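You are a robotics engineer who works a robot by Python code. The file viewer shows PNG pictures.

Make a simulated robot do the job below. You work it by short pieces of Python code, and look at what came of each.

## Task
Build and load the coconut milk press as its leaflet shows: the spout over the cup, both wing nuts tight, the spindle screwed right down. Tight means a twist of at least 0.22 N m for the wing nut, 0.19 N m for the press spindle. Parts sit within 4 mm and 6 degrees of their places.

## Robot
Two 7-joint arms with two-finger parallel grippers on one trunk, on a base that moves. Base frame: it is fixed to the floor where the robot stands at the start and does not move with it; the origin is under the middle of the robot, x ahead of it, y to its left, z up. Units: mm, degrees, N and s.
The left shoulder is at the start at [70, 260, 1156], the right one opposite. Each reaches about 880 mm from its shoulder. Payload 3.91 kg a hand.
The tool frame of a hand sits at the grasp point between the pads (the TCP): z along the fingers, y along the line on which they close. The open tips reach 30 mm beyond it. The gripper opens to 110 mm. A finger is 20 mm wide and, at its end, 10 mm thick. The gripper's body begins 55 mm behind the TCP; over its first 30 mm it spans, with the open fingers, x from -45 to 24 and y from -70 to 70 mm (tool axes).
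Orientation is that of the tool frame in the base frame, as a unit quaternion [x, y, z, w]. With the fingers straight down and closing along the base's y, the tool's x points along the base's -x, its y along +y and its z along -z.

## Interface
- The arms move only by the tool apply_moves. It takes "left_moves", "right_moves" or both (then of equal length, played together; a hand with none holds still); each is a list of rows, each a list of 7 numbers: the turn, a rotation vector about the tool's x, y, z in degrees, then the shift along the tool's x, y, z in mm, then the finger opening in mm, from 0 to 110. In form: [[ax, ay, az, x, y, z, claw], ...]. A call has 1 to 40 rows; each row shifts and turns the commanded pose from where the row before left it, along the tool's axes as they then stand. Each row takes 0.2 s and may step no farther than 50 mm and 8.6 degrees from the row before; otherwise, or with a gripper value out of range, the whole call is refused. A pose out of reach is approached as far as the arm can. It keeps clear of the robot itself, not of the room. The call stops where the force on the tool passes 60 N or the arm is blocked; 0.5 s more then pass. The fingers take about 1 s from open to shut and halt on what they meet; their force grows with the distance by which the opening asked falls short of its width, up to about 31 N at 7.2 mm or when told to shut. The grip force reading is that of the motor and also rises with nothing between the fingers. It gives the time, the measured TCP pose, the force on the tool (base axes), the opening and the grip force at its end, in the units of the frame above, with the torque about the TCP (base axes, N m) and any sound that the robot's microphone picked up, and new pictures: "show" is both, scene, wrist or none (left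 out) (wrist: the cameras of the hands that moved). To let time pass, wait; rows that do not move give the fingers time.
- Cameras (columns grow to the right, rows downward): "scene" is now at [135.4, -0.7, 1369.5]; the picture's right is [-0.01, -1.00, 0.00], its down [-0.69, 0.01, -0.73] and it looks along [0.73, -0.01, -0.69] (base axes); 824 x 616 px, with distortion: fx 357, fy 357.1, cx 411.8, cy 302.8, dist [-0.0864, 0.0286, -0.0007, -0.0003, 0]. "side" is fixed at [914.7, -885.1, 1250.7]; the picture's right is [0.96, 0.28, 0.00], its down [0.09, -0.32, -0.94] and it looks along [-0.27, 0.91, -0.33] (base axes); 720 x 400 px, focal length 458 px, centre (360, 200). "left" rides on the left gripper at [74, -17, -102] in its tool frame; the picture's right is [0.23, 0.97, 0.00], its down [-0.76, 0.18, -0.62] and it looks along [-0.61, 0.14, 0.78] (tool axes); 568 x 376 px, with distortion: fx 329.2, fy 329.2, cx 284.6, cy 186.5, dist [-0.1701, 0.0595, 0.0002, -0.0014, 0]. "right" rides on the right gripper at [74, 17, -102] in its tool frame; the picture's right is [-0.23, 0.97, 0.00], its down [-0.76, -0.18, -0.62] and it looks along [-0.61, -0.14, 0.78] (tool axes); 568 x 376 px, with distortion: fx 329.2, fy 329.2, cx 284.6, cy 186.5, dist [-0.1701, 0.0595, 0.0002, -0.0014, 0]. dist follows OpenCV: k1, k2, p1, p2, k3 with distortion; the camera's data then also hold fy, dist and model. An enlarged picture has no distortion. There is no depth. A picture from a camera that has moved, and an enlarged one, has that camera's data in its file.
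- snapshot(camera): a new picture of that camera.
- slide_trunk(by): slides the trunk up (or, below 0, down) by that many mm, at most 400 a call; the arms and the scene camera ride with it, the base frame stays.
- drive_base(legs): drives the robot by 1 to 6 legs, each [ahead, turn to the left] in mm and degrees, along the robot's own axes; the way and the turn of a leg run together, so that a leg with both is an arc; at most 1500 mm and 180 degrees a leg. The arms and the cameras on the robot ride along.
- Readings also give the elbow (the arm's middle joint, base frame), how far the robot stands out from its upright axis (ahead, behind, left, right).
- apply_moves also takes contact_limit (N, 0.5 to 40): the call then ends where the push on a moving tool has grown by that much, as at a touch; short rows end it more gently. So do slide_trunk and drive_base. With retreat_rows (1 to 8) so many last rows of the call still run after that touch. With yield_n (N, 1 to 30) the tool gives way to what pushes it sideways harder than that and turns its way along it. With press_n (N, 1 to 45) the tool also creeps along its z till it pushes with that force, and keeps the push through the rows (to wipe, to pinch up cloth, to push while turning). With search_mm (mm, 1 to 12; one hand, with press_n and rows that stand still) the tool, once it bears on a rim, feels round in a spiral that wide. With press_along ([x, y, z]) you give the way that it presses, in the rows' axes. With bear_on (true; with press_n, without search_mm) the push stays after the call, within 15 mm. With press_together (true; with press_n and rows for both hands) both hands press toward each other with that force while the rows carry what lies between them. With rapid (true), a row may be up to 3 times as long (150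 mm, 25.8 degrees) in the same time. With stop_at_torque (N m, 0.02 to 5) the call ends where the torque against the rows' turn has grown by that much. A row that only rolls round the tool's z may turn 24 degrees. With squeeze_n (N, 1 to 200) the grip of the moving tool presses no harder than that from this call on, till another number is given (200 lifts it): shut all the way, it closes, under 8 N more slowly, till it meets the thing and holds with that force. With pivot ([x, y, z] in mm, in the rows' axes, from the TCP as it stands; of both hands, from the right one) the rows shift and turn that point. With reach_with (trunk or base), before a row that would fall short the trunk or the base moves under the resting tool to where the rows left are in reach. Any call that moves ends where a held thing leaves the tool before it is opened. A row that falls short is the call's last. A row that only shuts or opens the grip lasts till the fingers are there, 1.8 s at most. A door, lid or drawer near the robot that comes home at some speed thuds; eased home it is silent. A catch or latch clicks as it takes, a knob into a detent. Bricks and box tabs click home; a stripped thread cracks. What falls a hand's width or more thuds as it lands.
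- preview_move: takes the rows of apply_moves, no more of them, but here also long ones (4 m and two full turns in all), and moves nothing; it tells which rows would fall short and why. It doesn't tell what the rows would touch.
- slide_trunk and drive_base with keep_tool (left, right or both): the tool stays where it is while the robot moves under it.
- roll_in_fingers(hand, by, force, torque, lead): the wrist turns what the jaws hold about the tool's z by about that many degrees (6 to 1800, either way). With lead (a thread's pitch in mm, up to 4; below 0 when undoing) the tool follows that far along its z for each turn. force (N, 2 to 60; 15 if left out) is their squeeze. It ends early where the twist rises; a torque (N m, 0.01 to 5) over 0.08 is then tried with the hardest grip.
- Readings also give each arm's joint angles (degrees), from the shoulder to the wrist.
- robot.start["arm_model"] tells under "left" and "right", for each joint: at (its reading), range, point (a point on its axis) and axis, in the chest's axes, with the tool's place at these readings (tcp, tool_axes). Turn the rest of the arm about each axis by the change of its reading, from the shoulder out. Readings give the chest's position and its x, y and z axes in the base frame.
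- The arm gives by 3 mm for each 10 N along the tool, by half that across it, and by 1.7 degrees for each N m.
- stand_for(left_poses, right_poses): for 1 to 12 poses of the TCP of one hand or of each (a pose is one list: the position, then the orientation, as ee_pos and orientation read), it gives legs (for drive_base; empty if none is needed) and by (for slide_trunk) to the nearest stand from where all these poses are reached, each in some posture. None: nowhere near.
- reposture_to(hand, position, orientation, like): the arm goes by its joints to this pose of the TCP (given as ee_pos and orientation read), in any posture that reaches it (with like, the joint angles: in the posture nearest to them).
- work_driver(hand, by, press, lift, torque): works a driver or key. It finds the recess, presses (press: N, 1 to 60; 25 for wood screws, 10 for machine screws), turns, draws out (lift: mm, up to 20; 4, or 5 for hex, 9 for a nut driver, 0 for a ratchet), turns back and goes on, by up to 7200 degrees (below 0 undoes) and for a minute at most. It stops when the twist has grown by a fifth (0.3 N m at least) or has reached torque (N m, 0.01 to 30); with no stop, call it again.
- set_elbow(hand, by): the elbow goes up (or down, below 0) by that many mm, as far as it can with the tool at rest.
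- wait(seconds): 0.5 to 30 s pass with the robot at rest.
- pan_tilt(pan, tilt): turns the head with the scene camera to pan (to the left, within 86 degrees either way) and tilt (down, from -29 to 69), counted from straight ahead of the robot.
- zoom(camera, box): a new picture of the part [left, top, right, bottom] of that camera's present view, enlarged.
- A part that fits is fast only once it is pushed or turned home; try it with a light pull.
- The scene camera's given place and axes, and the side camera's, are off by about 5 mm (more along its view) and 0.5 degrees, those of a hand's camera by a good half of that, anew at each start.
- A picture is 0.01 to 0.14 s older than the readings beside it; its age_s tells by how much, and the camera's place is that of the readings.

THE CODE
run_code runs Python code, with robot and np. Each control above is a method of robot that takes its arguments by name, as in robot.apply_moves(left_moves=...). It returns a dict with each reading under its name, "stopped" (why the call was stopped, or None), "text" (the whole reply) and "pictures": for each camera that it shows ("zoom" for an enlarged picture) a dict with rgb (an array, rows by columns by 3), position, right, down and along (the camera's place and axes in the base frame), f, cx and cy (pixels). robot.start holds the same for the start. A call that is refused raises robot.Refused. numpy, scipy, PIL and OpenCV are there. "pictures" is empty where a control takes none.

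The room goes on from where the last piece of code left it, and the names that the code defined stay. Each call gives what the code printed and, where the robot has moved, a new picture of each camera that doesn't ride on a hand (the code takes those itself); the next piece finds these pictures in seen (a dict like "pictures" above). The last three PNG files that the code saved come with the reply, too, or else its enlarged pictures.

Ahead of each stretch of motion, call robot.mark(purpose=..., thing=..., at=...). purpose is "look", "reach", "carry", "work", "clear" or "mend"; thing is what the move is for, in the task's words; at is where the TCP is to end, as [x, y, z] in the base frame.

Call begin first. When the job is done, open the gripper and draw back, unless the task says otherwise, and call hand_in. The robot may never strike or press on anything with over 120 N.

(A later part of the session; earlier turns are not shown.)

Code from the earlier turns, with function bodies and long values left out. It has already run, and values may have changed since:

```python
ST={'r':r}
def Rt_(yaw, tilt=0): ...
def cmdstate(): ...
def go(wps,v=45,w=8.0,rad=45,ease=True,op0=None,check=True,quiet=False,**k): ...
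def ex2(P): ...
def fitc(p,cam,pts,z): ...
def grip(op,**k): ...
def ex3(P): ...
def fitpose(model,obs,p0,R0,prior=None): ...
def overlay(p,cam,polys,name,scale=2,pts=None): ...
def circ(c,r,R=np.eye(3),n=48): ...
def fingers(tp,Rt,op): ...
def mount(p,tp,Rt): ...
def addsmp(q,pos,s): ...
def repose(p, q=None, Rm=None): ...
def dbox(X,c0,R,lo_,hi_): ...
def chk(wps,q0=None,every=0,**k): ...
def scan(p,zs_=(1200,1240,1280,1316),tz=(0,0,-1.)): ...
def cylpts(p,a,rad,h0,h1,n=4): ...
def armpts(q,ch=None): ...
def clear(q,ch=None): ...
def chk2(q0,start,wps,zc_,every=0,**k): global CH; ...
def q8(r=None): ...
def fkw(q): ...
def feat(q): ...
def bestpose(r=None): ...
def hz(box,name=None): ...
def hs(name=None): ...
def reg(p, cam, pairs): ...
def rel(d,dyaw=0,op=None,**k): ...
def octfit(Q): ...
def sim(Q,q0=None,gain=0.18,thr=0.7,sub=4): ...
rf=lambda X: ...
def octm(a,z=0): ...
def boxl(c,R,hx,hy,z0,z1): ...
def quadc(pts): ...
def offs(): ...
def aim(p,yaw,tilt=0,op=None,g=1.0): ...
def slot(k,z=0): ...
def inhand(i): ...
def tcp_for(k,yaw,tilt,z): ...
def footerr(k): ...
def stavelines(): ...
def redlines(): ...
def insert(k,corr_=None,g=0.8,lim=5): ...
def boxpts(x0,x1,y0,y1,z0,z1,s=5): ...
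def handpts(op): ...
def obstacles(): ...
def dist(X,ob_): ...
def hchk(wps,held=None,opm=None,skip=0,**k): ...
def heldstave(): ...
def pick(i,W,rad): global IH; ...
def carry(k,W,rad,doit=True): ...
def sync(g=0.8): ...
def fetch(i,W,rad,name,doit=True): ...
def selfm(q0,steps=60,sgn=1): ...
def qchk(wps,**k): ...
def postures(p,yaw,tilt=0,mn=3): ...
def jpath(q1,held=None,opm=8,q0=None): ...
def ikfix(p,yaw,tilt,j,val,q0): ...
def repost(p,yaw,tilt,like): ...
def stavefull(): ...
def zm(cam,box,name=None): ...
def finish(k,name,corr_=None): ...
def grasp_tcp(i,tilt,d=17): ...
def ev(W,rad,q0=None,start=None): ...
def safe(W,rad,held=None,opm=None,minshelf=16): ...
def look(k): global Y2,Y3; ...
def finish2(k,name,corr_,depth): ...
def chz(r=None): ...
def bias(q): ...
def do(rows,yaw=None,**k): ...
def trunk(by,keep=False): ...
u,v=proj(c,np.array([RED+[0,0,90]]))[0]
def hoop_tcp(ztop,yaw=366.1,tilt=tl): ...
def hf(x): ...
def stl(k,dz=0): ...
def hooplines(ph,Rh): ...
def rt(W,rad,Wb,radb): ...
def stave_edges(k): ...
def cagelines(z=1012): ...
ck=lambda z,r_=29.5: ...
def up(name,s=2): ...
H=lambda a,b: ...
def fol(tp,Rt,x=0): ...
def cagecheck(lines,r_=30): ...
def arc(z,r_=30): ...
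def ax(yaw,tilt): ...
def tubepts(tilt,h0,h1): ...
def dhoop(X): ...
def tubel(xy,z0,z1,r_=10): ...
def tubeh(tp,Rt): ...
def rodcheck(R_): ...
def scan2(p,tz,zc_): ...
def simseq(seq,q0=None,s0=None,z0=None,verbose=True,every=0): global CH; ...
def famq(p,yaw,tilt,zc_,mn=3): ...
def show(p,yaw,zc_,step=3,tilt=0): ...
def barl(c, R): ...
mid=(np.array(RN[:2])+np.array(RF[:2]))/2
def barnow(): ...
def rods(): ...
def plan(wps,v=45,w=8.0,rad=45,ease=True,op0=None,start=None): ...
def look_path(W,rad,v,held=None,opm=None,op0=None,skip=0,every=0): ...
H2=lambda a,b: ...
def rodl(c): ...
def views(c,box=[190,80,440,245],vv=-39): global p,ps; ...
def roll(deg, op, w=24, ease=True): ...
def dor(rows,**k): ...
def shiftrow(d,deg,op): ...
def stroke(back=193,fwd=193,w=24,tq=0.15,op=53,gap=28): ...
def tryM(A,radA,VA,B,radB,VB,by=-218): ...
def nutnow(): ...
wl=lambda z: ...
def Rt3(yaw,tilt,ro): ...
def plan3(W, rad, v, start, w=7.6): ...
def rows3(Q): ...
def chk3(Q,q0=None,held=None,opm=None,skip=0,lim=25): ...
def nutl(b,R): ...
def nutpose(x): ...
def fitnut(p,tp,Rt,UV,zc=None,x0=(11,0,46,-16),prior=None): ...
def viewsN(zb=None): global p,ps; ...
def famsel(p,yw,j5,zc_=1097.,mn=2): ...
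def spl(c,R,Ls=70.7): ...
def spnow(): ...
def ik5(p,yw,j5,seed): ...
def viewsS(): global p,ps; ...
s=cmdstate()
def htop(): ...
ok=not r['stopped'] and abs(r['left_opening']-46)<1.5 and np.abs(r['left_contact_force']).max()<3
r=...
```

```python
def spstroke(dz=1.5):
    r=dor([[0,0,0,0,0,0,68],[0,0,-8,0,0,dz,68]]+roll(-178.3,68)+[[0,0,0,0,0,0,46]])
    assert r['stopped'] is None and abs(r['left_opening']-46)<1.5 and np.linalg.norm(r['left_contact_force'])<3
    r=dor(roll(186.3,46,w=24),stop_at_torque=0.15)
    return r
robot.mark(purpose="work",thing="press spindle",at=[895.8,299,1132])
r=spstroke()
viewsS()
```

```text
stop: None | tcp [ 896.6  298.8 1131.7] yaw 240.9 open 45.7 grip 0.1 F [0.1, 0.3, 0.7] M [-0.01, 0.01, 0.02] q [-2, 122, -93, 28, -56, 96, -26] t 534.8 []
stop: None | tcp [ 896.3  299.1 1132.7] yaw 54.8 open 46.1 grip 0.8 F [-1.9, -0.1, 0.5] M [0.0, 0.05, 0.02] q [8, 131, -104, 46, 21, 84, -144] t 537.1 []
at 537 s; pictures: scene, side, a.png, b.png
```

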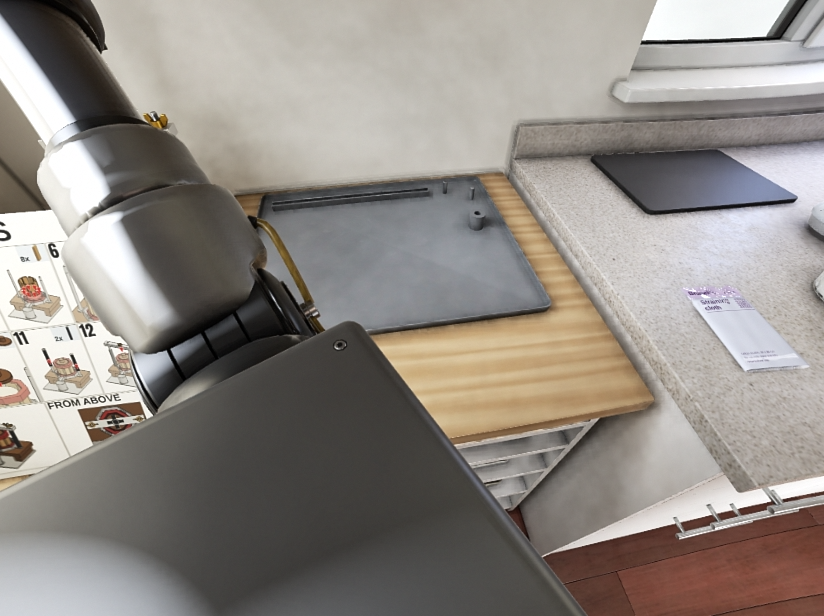

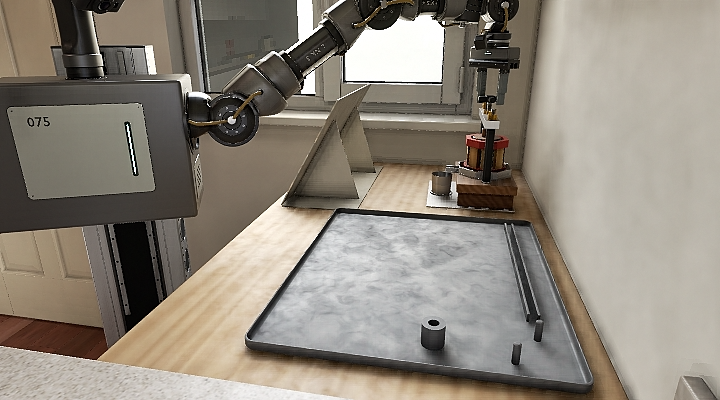

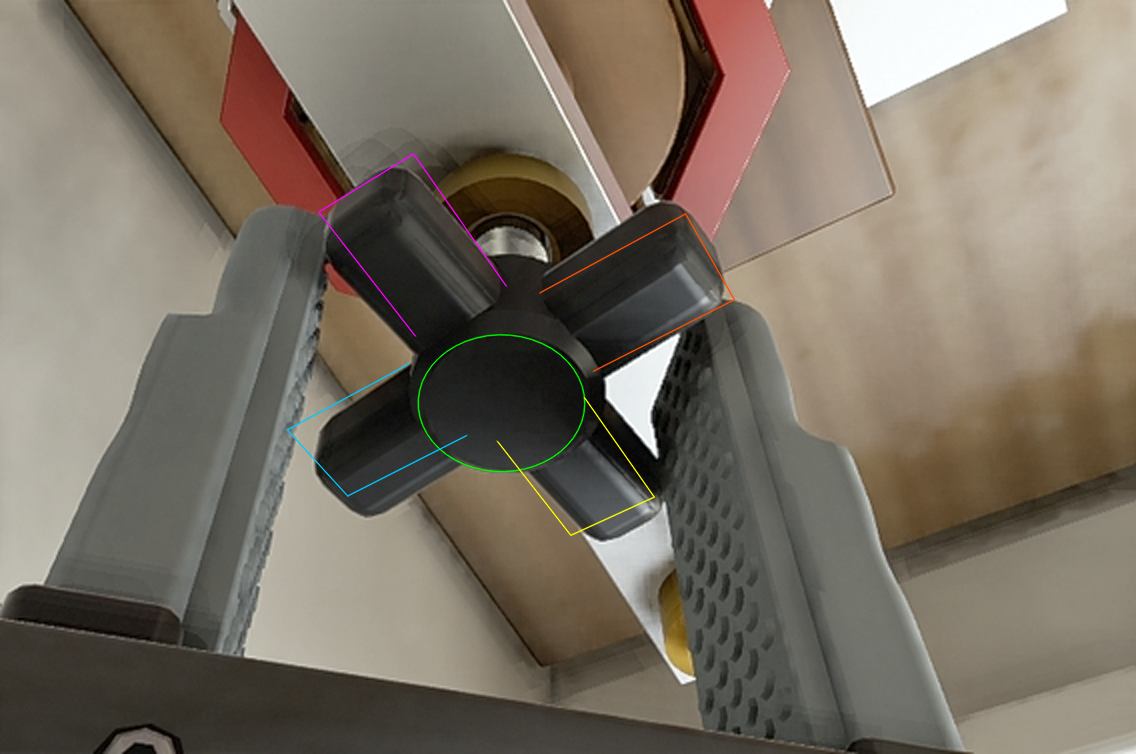

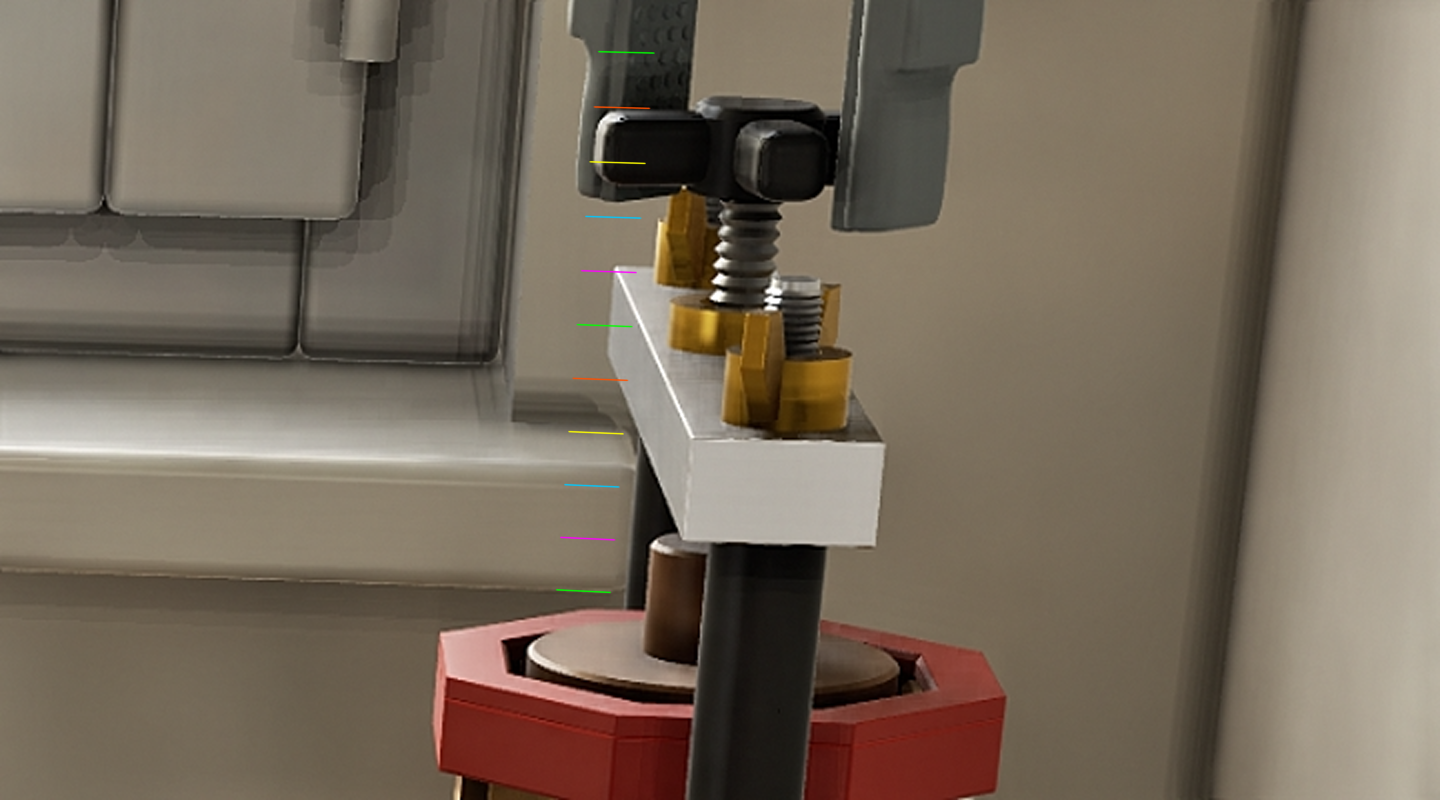

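```python
print(cmdstate(), bestpose()[0])
```

```text
[ 895.78  298.99 1132.     55.      0.     46.  ] [ 896.34  299.11 1132.75]
at 537 s; pictures: none, as the robot has not moved
```

```python
robot.mark(purpose="work",thing="press spindle",at=[895.8,299,1129])
for i in range(2):
    r=spstroke()
    if r['stopped']: break
viewsS()
```

```text
stop: None | tcp [ 896.5  298.8 1130.7] yaw 241.3 open 46.2 grip 0.0 F [-0.2, 0.4, -0.6] M [0.07, 0.02, -0.02] q [-2, 122, -93, 28, -56, 96, -26] t 541.0 []
stop: None | tcp [ 896.7  298.1 1130.2] yaw 54.7 open 46.1 grip 0.0 F [-1.6, -1.3, -0.6] M [0.01, 0.06, 0.07] q [9, 131, -105, 46, 25, 84, -140] t 543.2 []
stop: None | tcp [ 896.2  298.5 1128.7] yaw 241.1 open 46.1 grip 0.1 F [0.3, -0.5, 0.4] M [0.03, -0.01, -0.02] q [-3, 121, -92, 29, -57, 95, -27] t 546.8 []
stop: None | tcp [ 895.8  299.  1129.3] yaw 54.7 open 46.1 grip 0.9 F [-1.2, 0.1, -0.8] M [-0.02, 0.04, 0.07] q [8, 131, -104, 47, 20, 84, -145] t 549.1 []
at 549 s; pictures: scene, side, a.png, b.png
```

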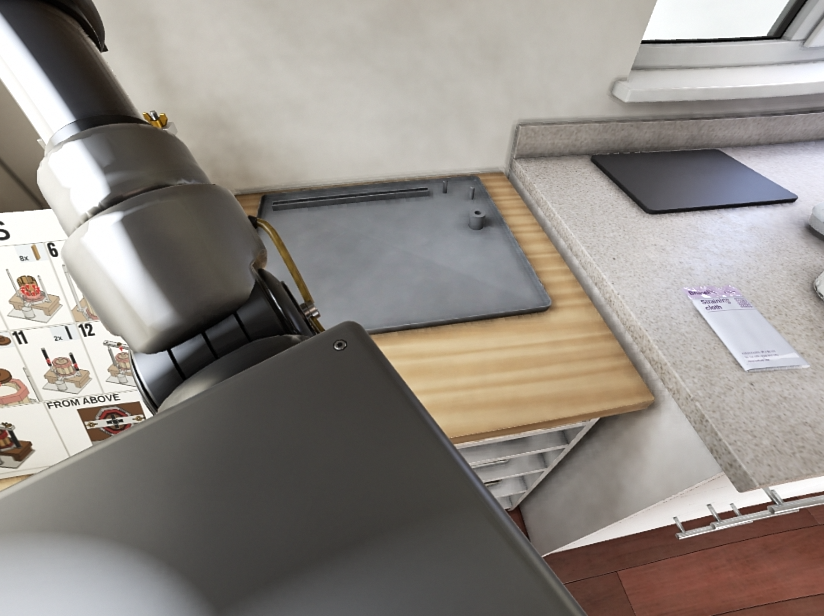

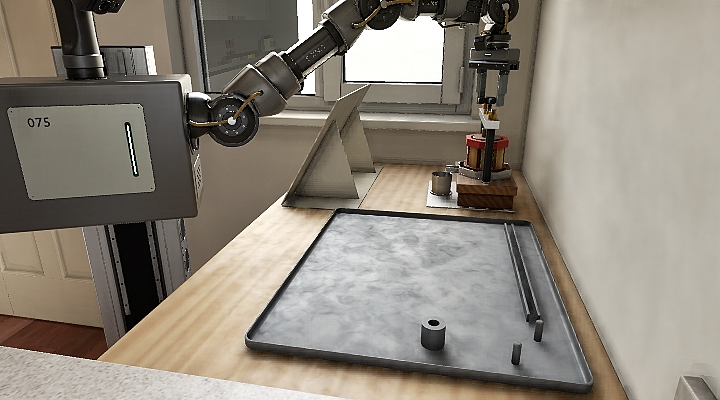

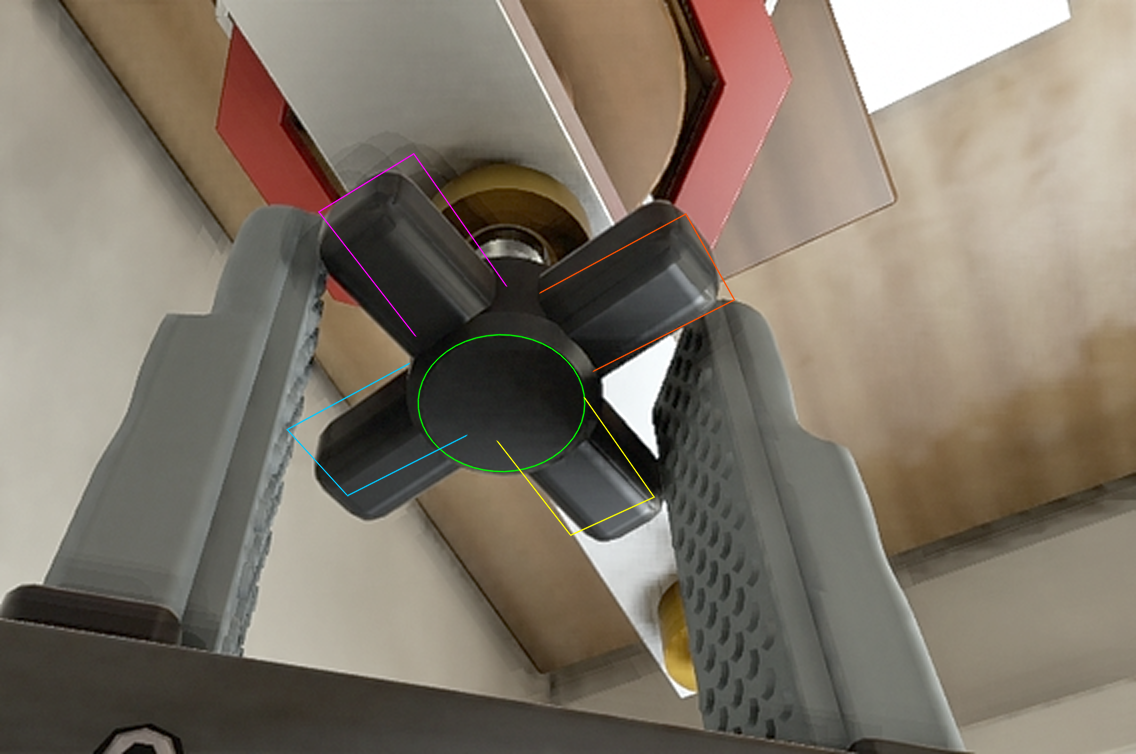

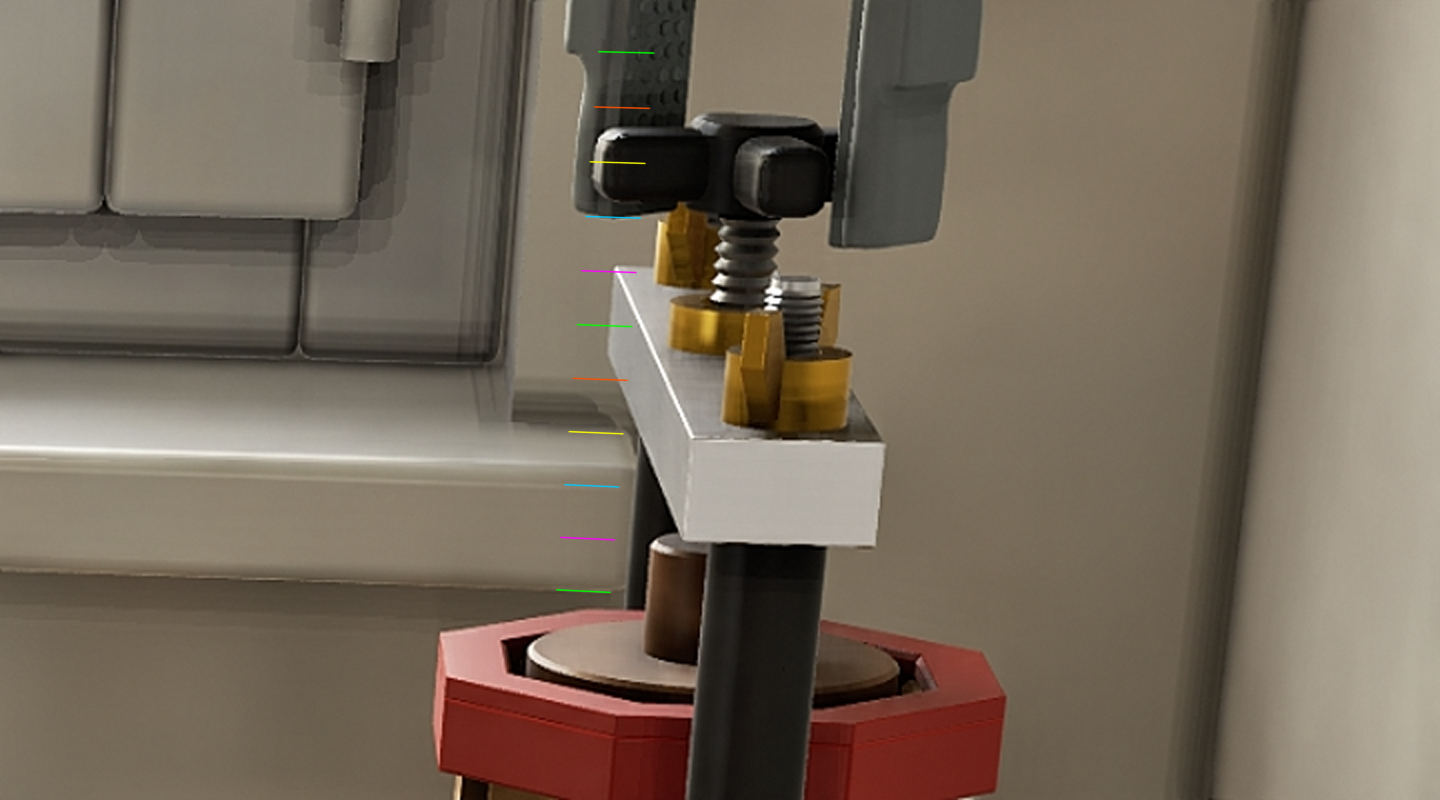

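```python
robot.mark(purpose="work",thing="press spindle",at=[895.8,299,1126])
for i in range(2):
    r=spstroke()
    if r['stopped']: break
viewsS()
```

```text
stop: None | tcp [ 896.4  298.9 1127.2] yaw 241.3 open 46.1 grip 0.0 F [0.5, -0.4, -0.5] M [0.01, -0.01, 0.04] q [-2, 122, -92, 29, -56, 95, -26] t 553.0 []
stop: None | tcp [ 896.3  298.6 1127.8] yaw 54.6 open 46.3 grip 0.4 F [-1.7, 0.2, 0.1] M [-0.03, 0.04, -0.01] q [8, 131, -104, 47, 21, 83, -144] t 555.2 []
stop: None | tcp [ 896.4  298.6 1125.9] yaw 241.3 open 46.3 grip 0.1 F [-0.5, -0.3, 0.2] M [0.0, 0.04, -0.04] q [-2, 122, -92, 29, -57, 94, -27] t 558.7 []
stop: None | tcp [ 896.1  298.8 1126.7] yaw 54.6 open 46.0 grip 0.6 F [-1.0, -1.3, -0.2] M [-0.01, 0.02, 0.02] q [8, 132, -104, 48, 21, 83, -144] t 560.9 []
at 561 s; pictures: scene, side, a.png, b.png
```

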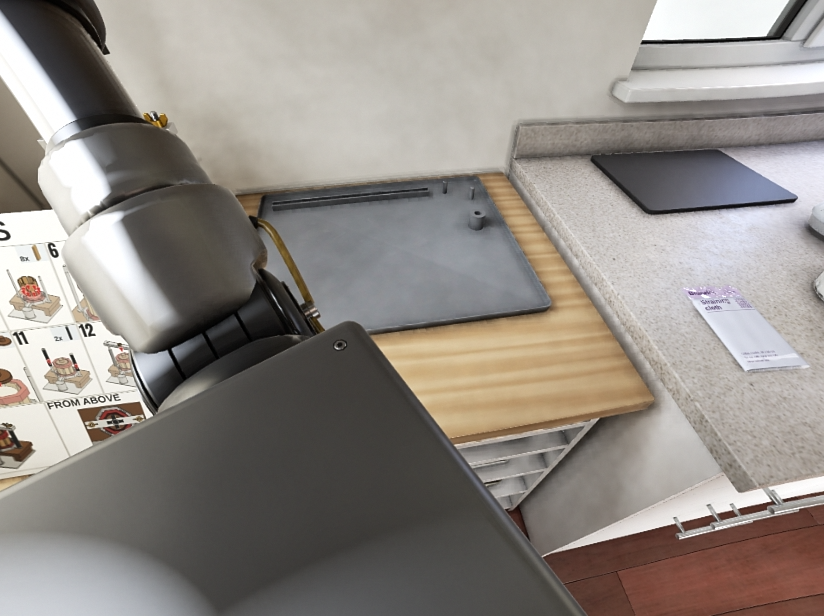

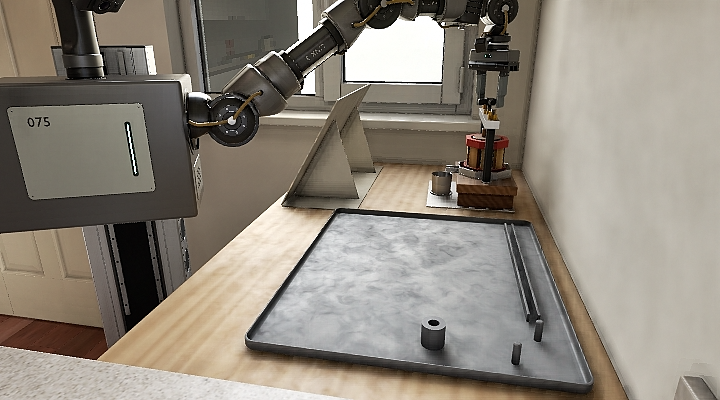

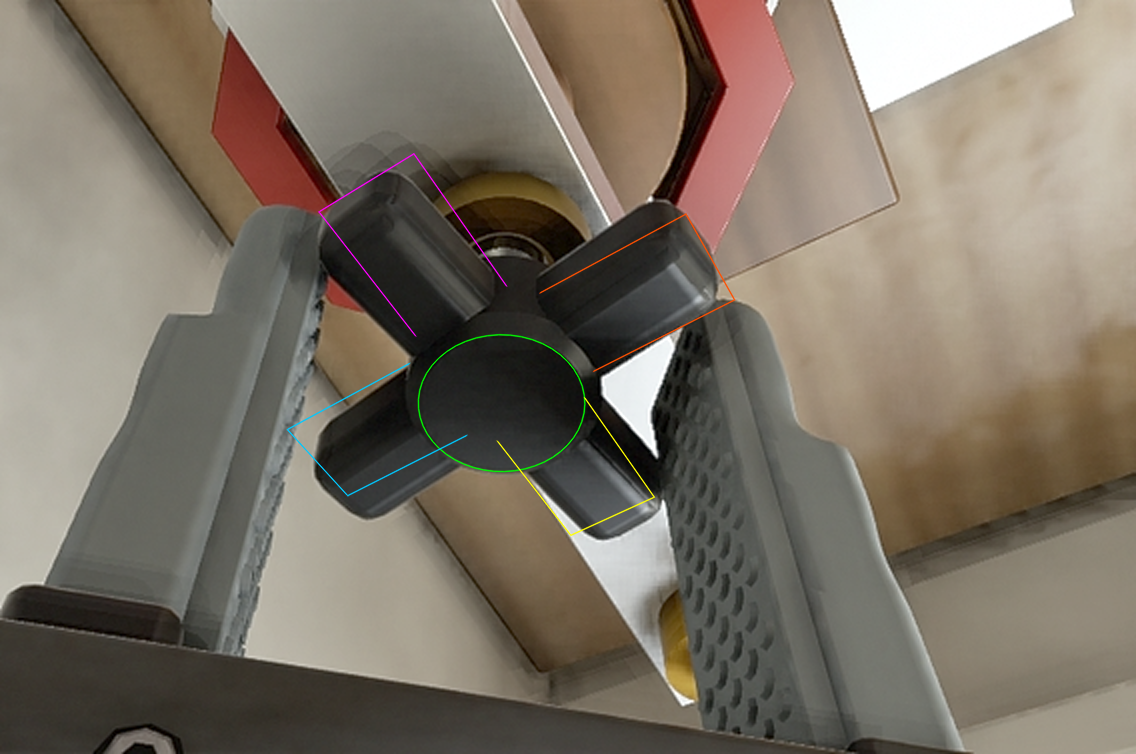

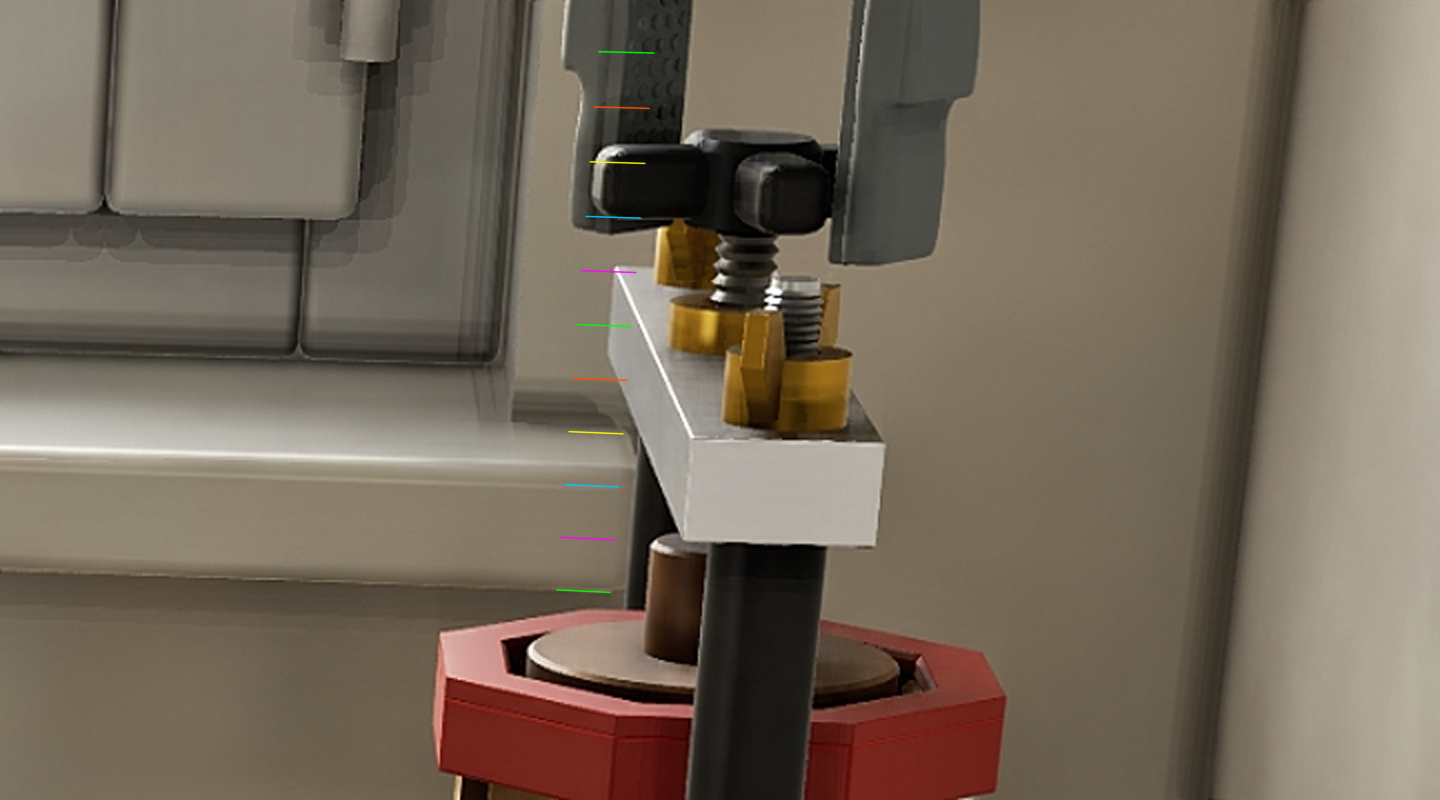

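```python
def spback(dz=1.5):
    r=dor([[0,0,0,0,0,0,68],[0,0,-8,0,0,dz,68]]+roll(-178.3,68)+[[0,0,0,0,0,0,46]])
    assert r['stopped'] is None and abs(r['left_opening']-46)<1.5 and np.linalg.norm(r['left_contact_force'])<3
robot.mark(purpose="work",thing="press spindle",at=[895.8,299,1124.5])
spback()
r=dor(roll(186.3,46,w=18),stop_at_torque=0.15)
viewsS()
```

```text
stop: None | tcp [ 896.3  298.5 1124.3] yaw 241.2 open 46.0 grip 0.0 F [0.3, 0.5, -0.1] M [0.01, -0.01, 0.0] q [-3, 121, -92, 28, -58, 95, -28] t 564.4 []
stop: None | tcp [ 896.4  299.  1125.2] yaw 54.9 open 46.2 grip 0.6 F [-1.4, 0.3, 0.4] M [-0.02, 0.0, 0.02] q [8, 131, -103, 48, 18, 83, -146] t 567.2 []
at 567 s; pictures: scene, side, a.png, b.png
```

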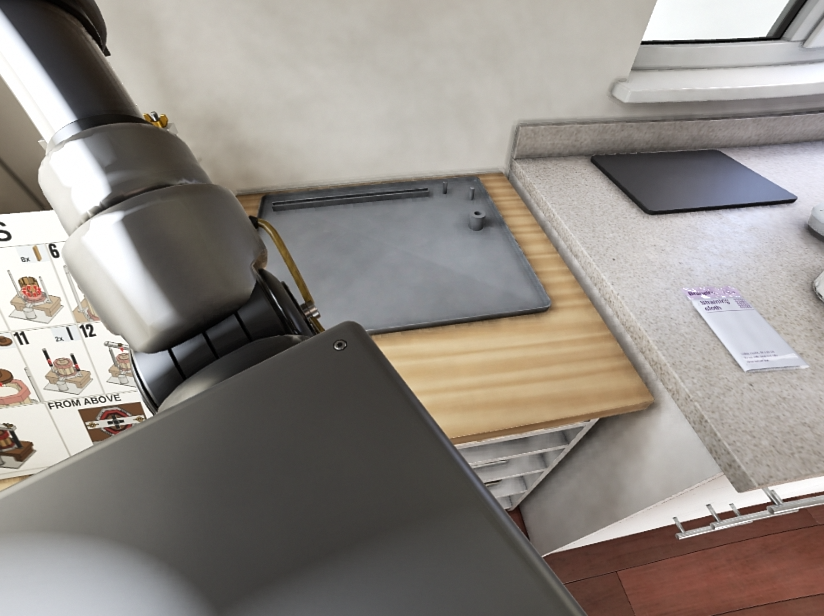

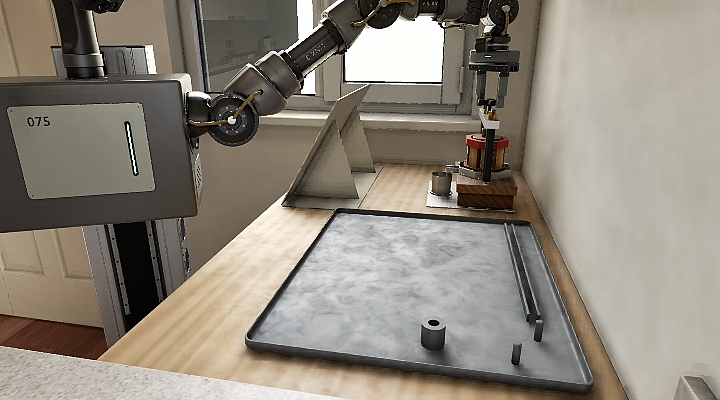

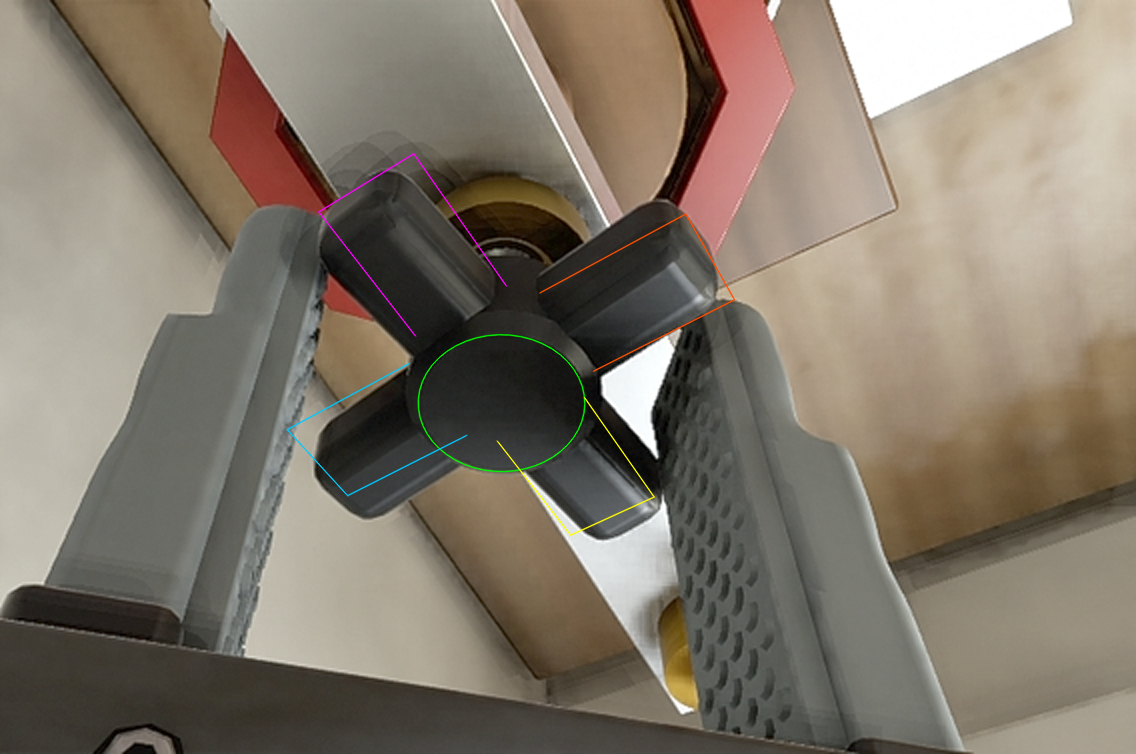

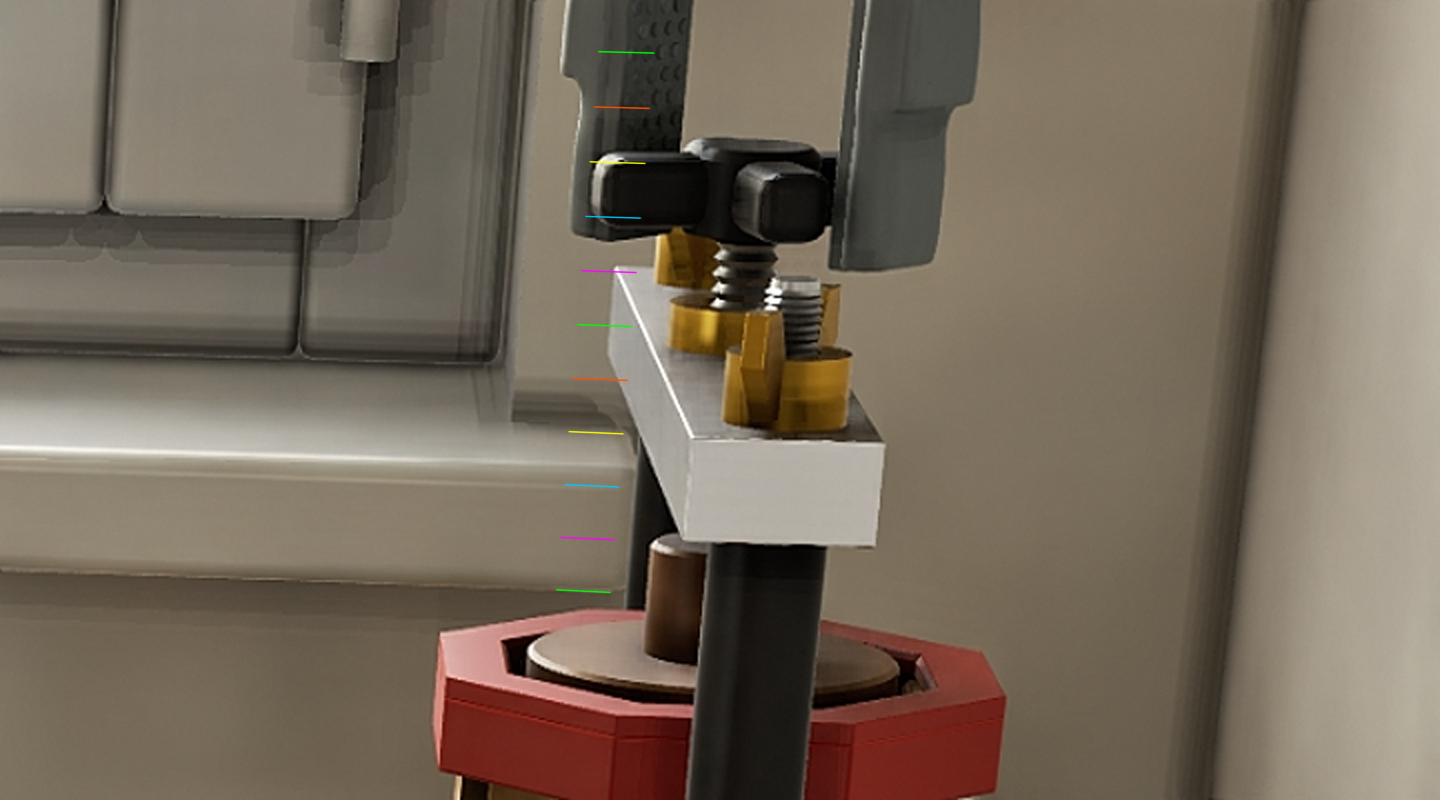

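```python
robot.mark(purpose="work",thing="press spindle",at=[895.8,299,1123])
spback()
st=[8,13,13,13,13,12,12,12,11,11,10,10,9,8,7,6,6,5,4]; st=np.array(st,float); st*=186.3/st.sum()
r=dor([[0,0,float(x),0,0,0,46] for x in st],stop_at_torque=0.15)
viewsS()
```

```text
stop: None | tcp [ 896.2  298.5 1123.9] yaw 241.3 open 46.2 grip 0.1 F [-0.6, -0.5, 0.1] M [-0.01, 0.02, 0.0] q [-2, 122, -91, 29, -58, 94, -28] t 570.9 []
stop: stopped in row 19 (left hand): the torque grew by the amount asked; the commanded pose is now the measured one | tcp [ 896.5  298.7 1122.9] yaw 56.5 open 46.2 grip 0.0 F [-0.2, 0.2, -0.3] M [0.01, 0.01, -0.02] q [8, 132, -104, 48, 19, 82, -144] t 575.4 []
at 575 s; pictures: scene, side, a.png, b.png
```

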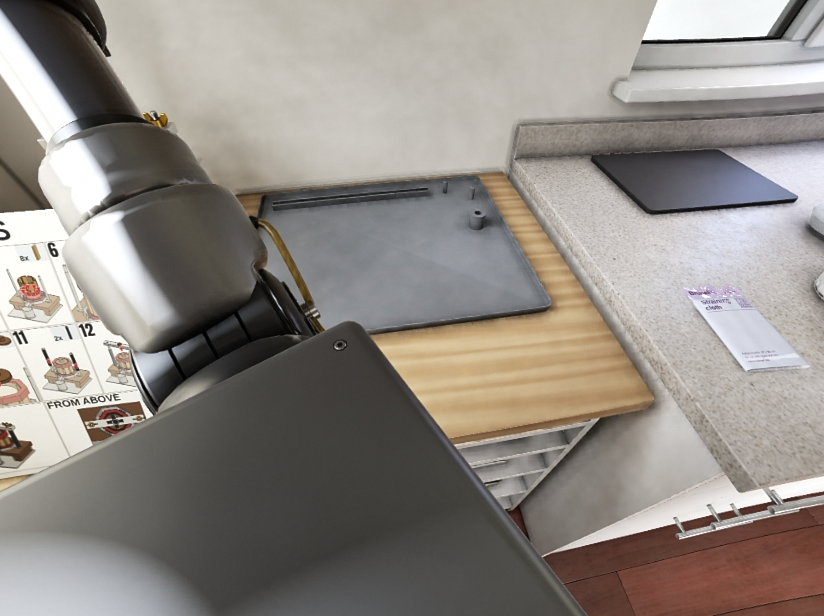

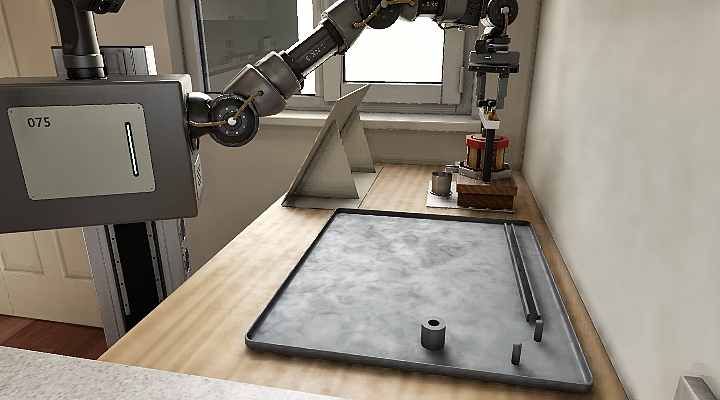

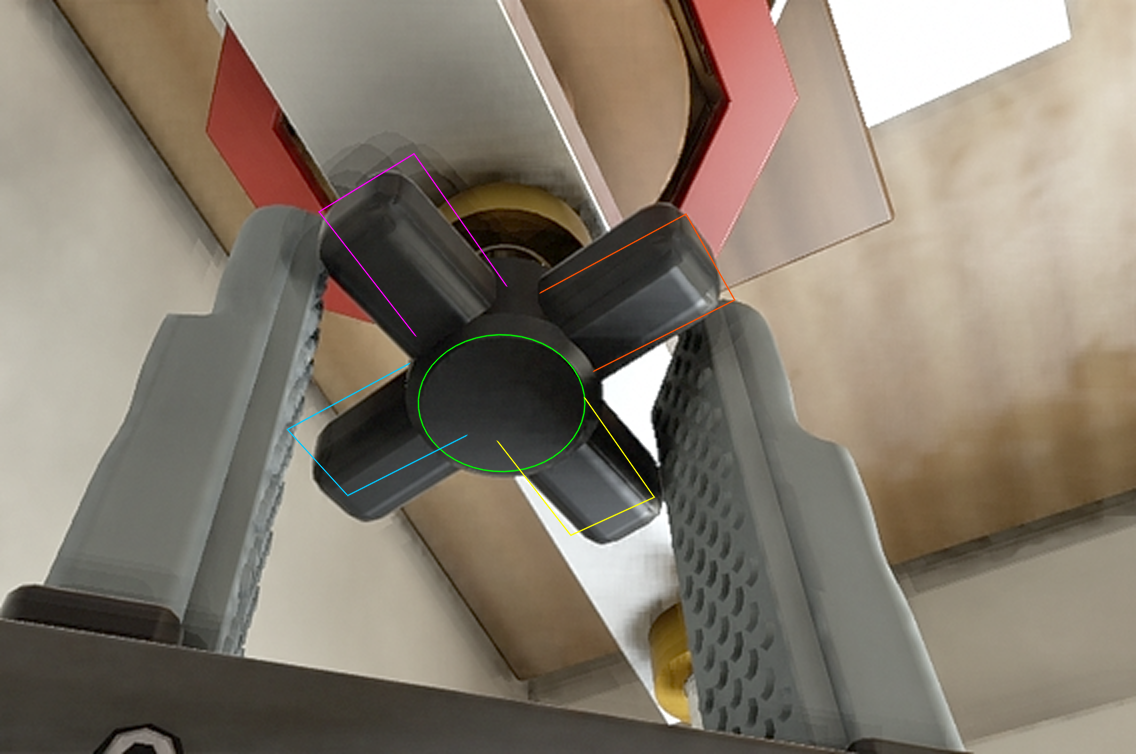

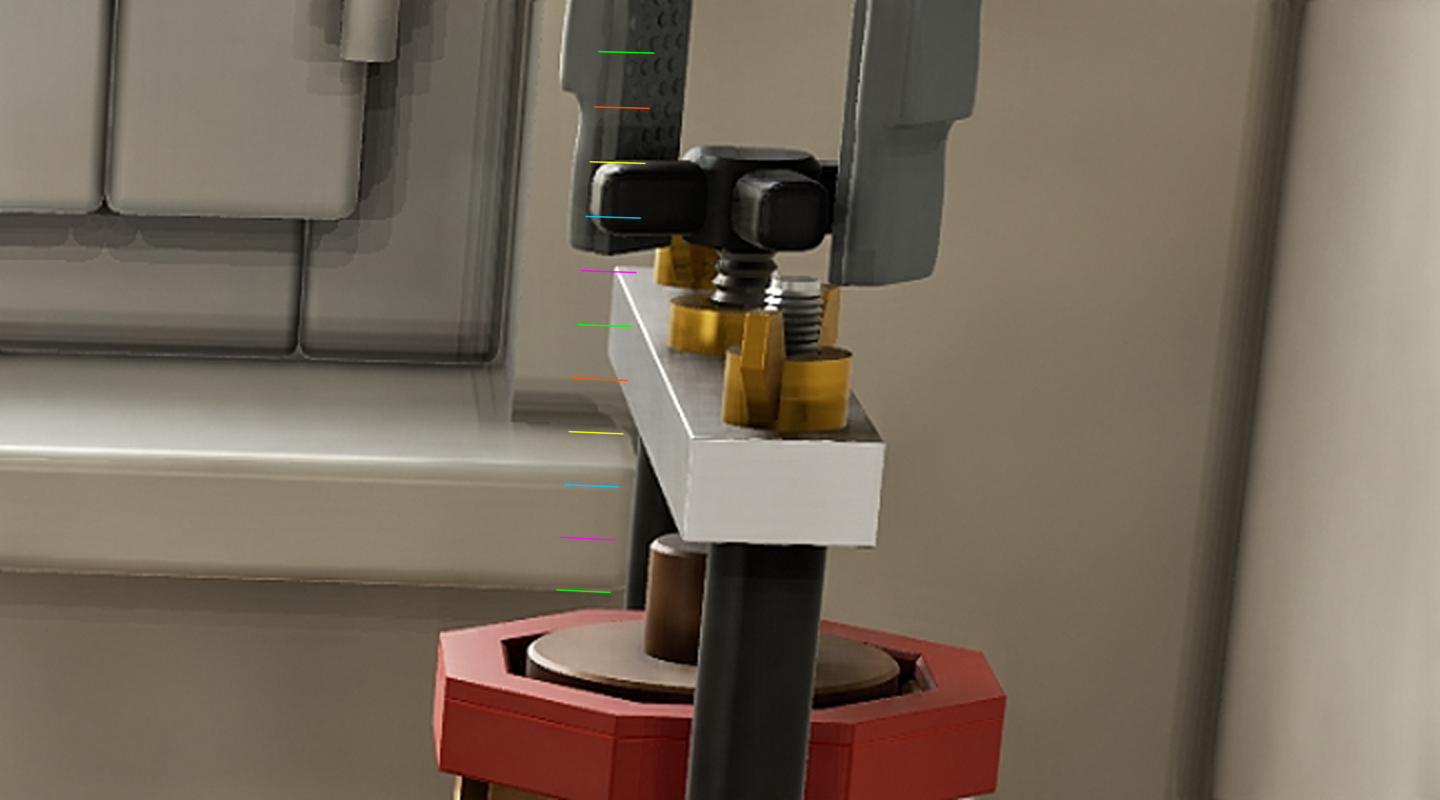

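```python
q=np.array(r['left_joint angles']); print(q, clear(q))
print(robot.preview_move(left_moves=[[0,0,2,0,0,0,46]]*8)['text'])
print(r['text'])
```

```text
[   7.5  131.5 -103.5   48.5   18.8   82.1 -144.1] {'shelf': np.float64(74.11244057861572), 'bracket': np.float64(75.92933821376643), 'leaflet': np.float64(52.27351455025549), 'wall': np.float64(89.52528475764011)}
every row is in reach
time: 575.4
left_ee_pos: [896.3, 297.7, 1121.5]
left_orientation: [-0.473, 0.881, 0.001, 0.0]
left_contact_force: [-0.2, 0.2, -0.3]
left_moment: [0.01, 0.01, -0.02]
left_opening: 46.2
left_finger_force: 0.0
left_joint angles: [7.5, 131.5, -103.5, 48.5, 18.8, 82.1, -144.1]
left_elbow: [642.8, 124.0, 1322.8]
right_ee_pos: [157.2, -520.0, 1146.5]
right_orientation: [0.497, 0.868, 0.001, 0.001]
right_contact_force: [-1.4, -0.4, -0.2]
right_moment: [0.02, 0.02, -0.03]
right_opening: 110.1
right_finger_force: 0.1
right_joint angles: [144.6, 30.2, -91.5, 124.9, -82.1, 53.4, -172.0]
right_elbow: [-85.7, -578.3, 1377.9]
left joints allow a turn about the tool's z of: [70.0, -320.0]
trunk travel left (down, up): [-607.0, 333.0]
robot x, y, heading: [139.2, -132.8, -60.0]
stands out: [389.0, 284.0, 918.0, 486.0]
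chest position: [138.9, -132.0, 1097.2]
chest axes: [[0.5046, -0.8634, 0.0], [0.8634, 0.5046, -0.0002], [0.0002, 0.0001, 1.0]]
head pan, tilt: [55.1, 48.1]
stopped in row 19 (left hand): the torque grew by the amount asked; the commanded pose is now the measured one
at 575 s; pictures: scene, side
```

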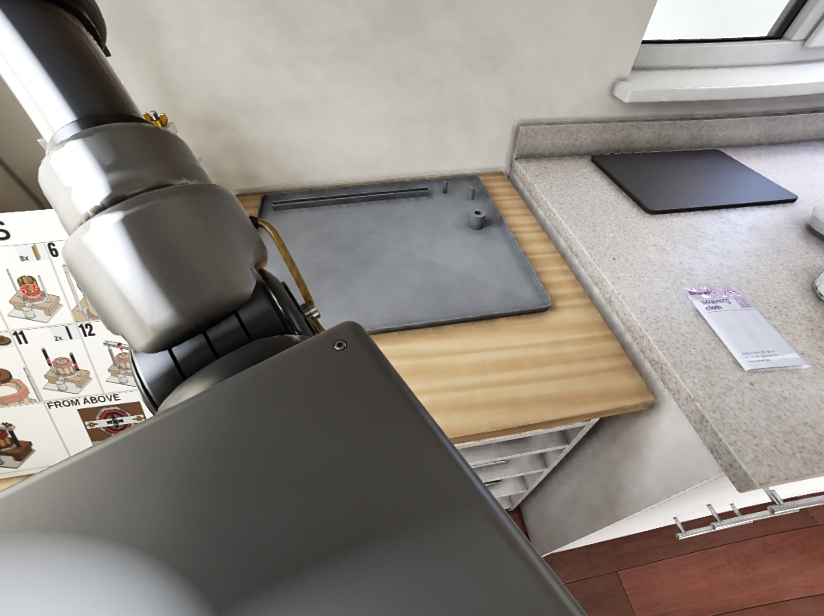

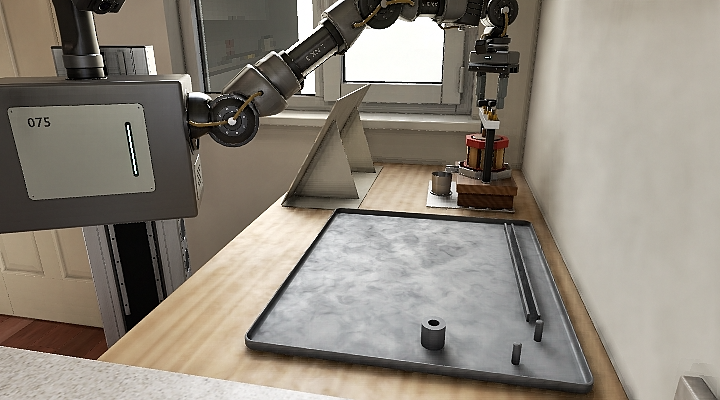

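```python
s=cmdstate()
for yw in (50,45,40,35):
    simseq([('go',[[s[0],s[1],s[2],yw,0,46]],5)])
```

```text
go {'n': 1, 'err': 0.0, 'shelf': 77, 'leaf': 51, 'wall': 91, 'low': 1055, 'marg': 15, 'end': [8, 131, -105, 48, 23, 82, -147], 'z': 1097}
go {'n': 2, 'err': 0.0, 'shelf': 77, 'leaf': 50, 'wall': 91, 'low': 1055, 'marg': 15, 'end': [8, 131, -106, 47, 27, 82, -149], 'z': 1097}
go {'n': 4, 'err': 0.0, 'shelf': 76, 'leaf': 48, 'wall': 91, 'low': 1054, 'marg': 15, 'end': [9, 130, -107, 46, 32, 83, -149], 'z': 1097}
go {'n': 4, 'err': 0.0, 'shelf': 76, 'leaf': 47, 'wall': 91, 'low': 1054, 'marg': 15, 'end': [9, 130, -107, 45, 34, 83, -152], 'z': 1097}
at 575 s; pictures: none, as the robot has not moved
```

```python
robot.mark(purpose="work",thing="press spindle",at=[896.4,298.7,1122.9])
r=dor([[0,0,2,0,0,0,46]]*7+[[0,0,0,0,0,0,46]]*3,stop_at_torque=0.30)
viewsS()
```

```text
stop: stopped in row 6 (left hand): the torque grew by the amount asked; the commanded pose is now the measured one | tcp [ 896.2  298.4 1123.1] yaw 46.8 open 45.9 grip 0.2 F [-1.4, -0.4, -0.3] M [0.01, 0.04, 0.04] q [8, 131, -105, 47, 24, 83, -150] t 578.0 []
at 578 s; pictures: scene, side, a.png, b.png
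```

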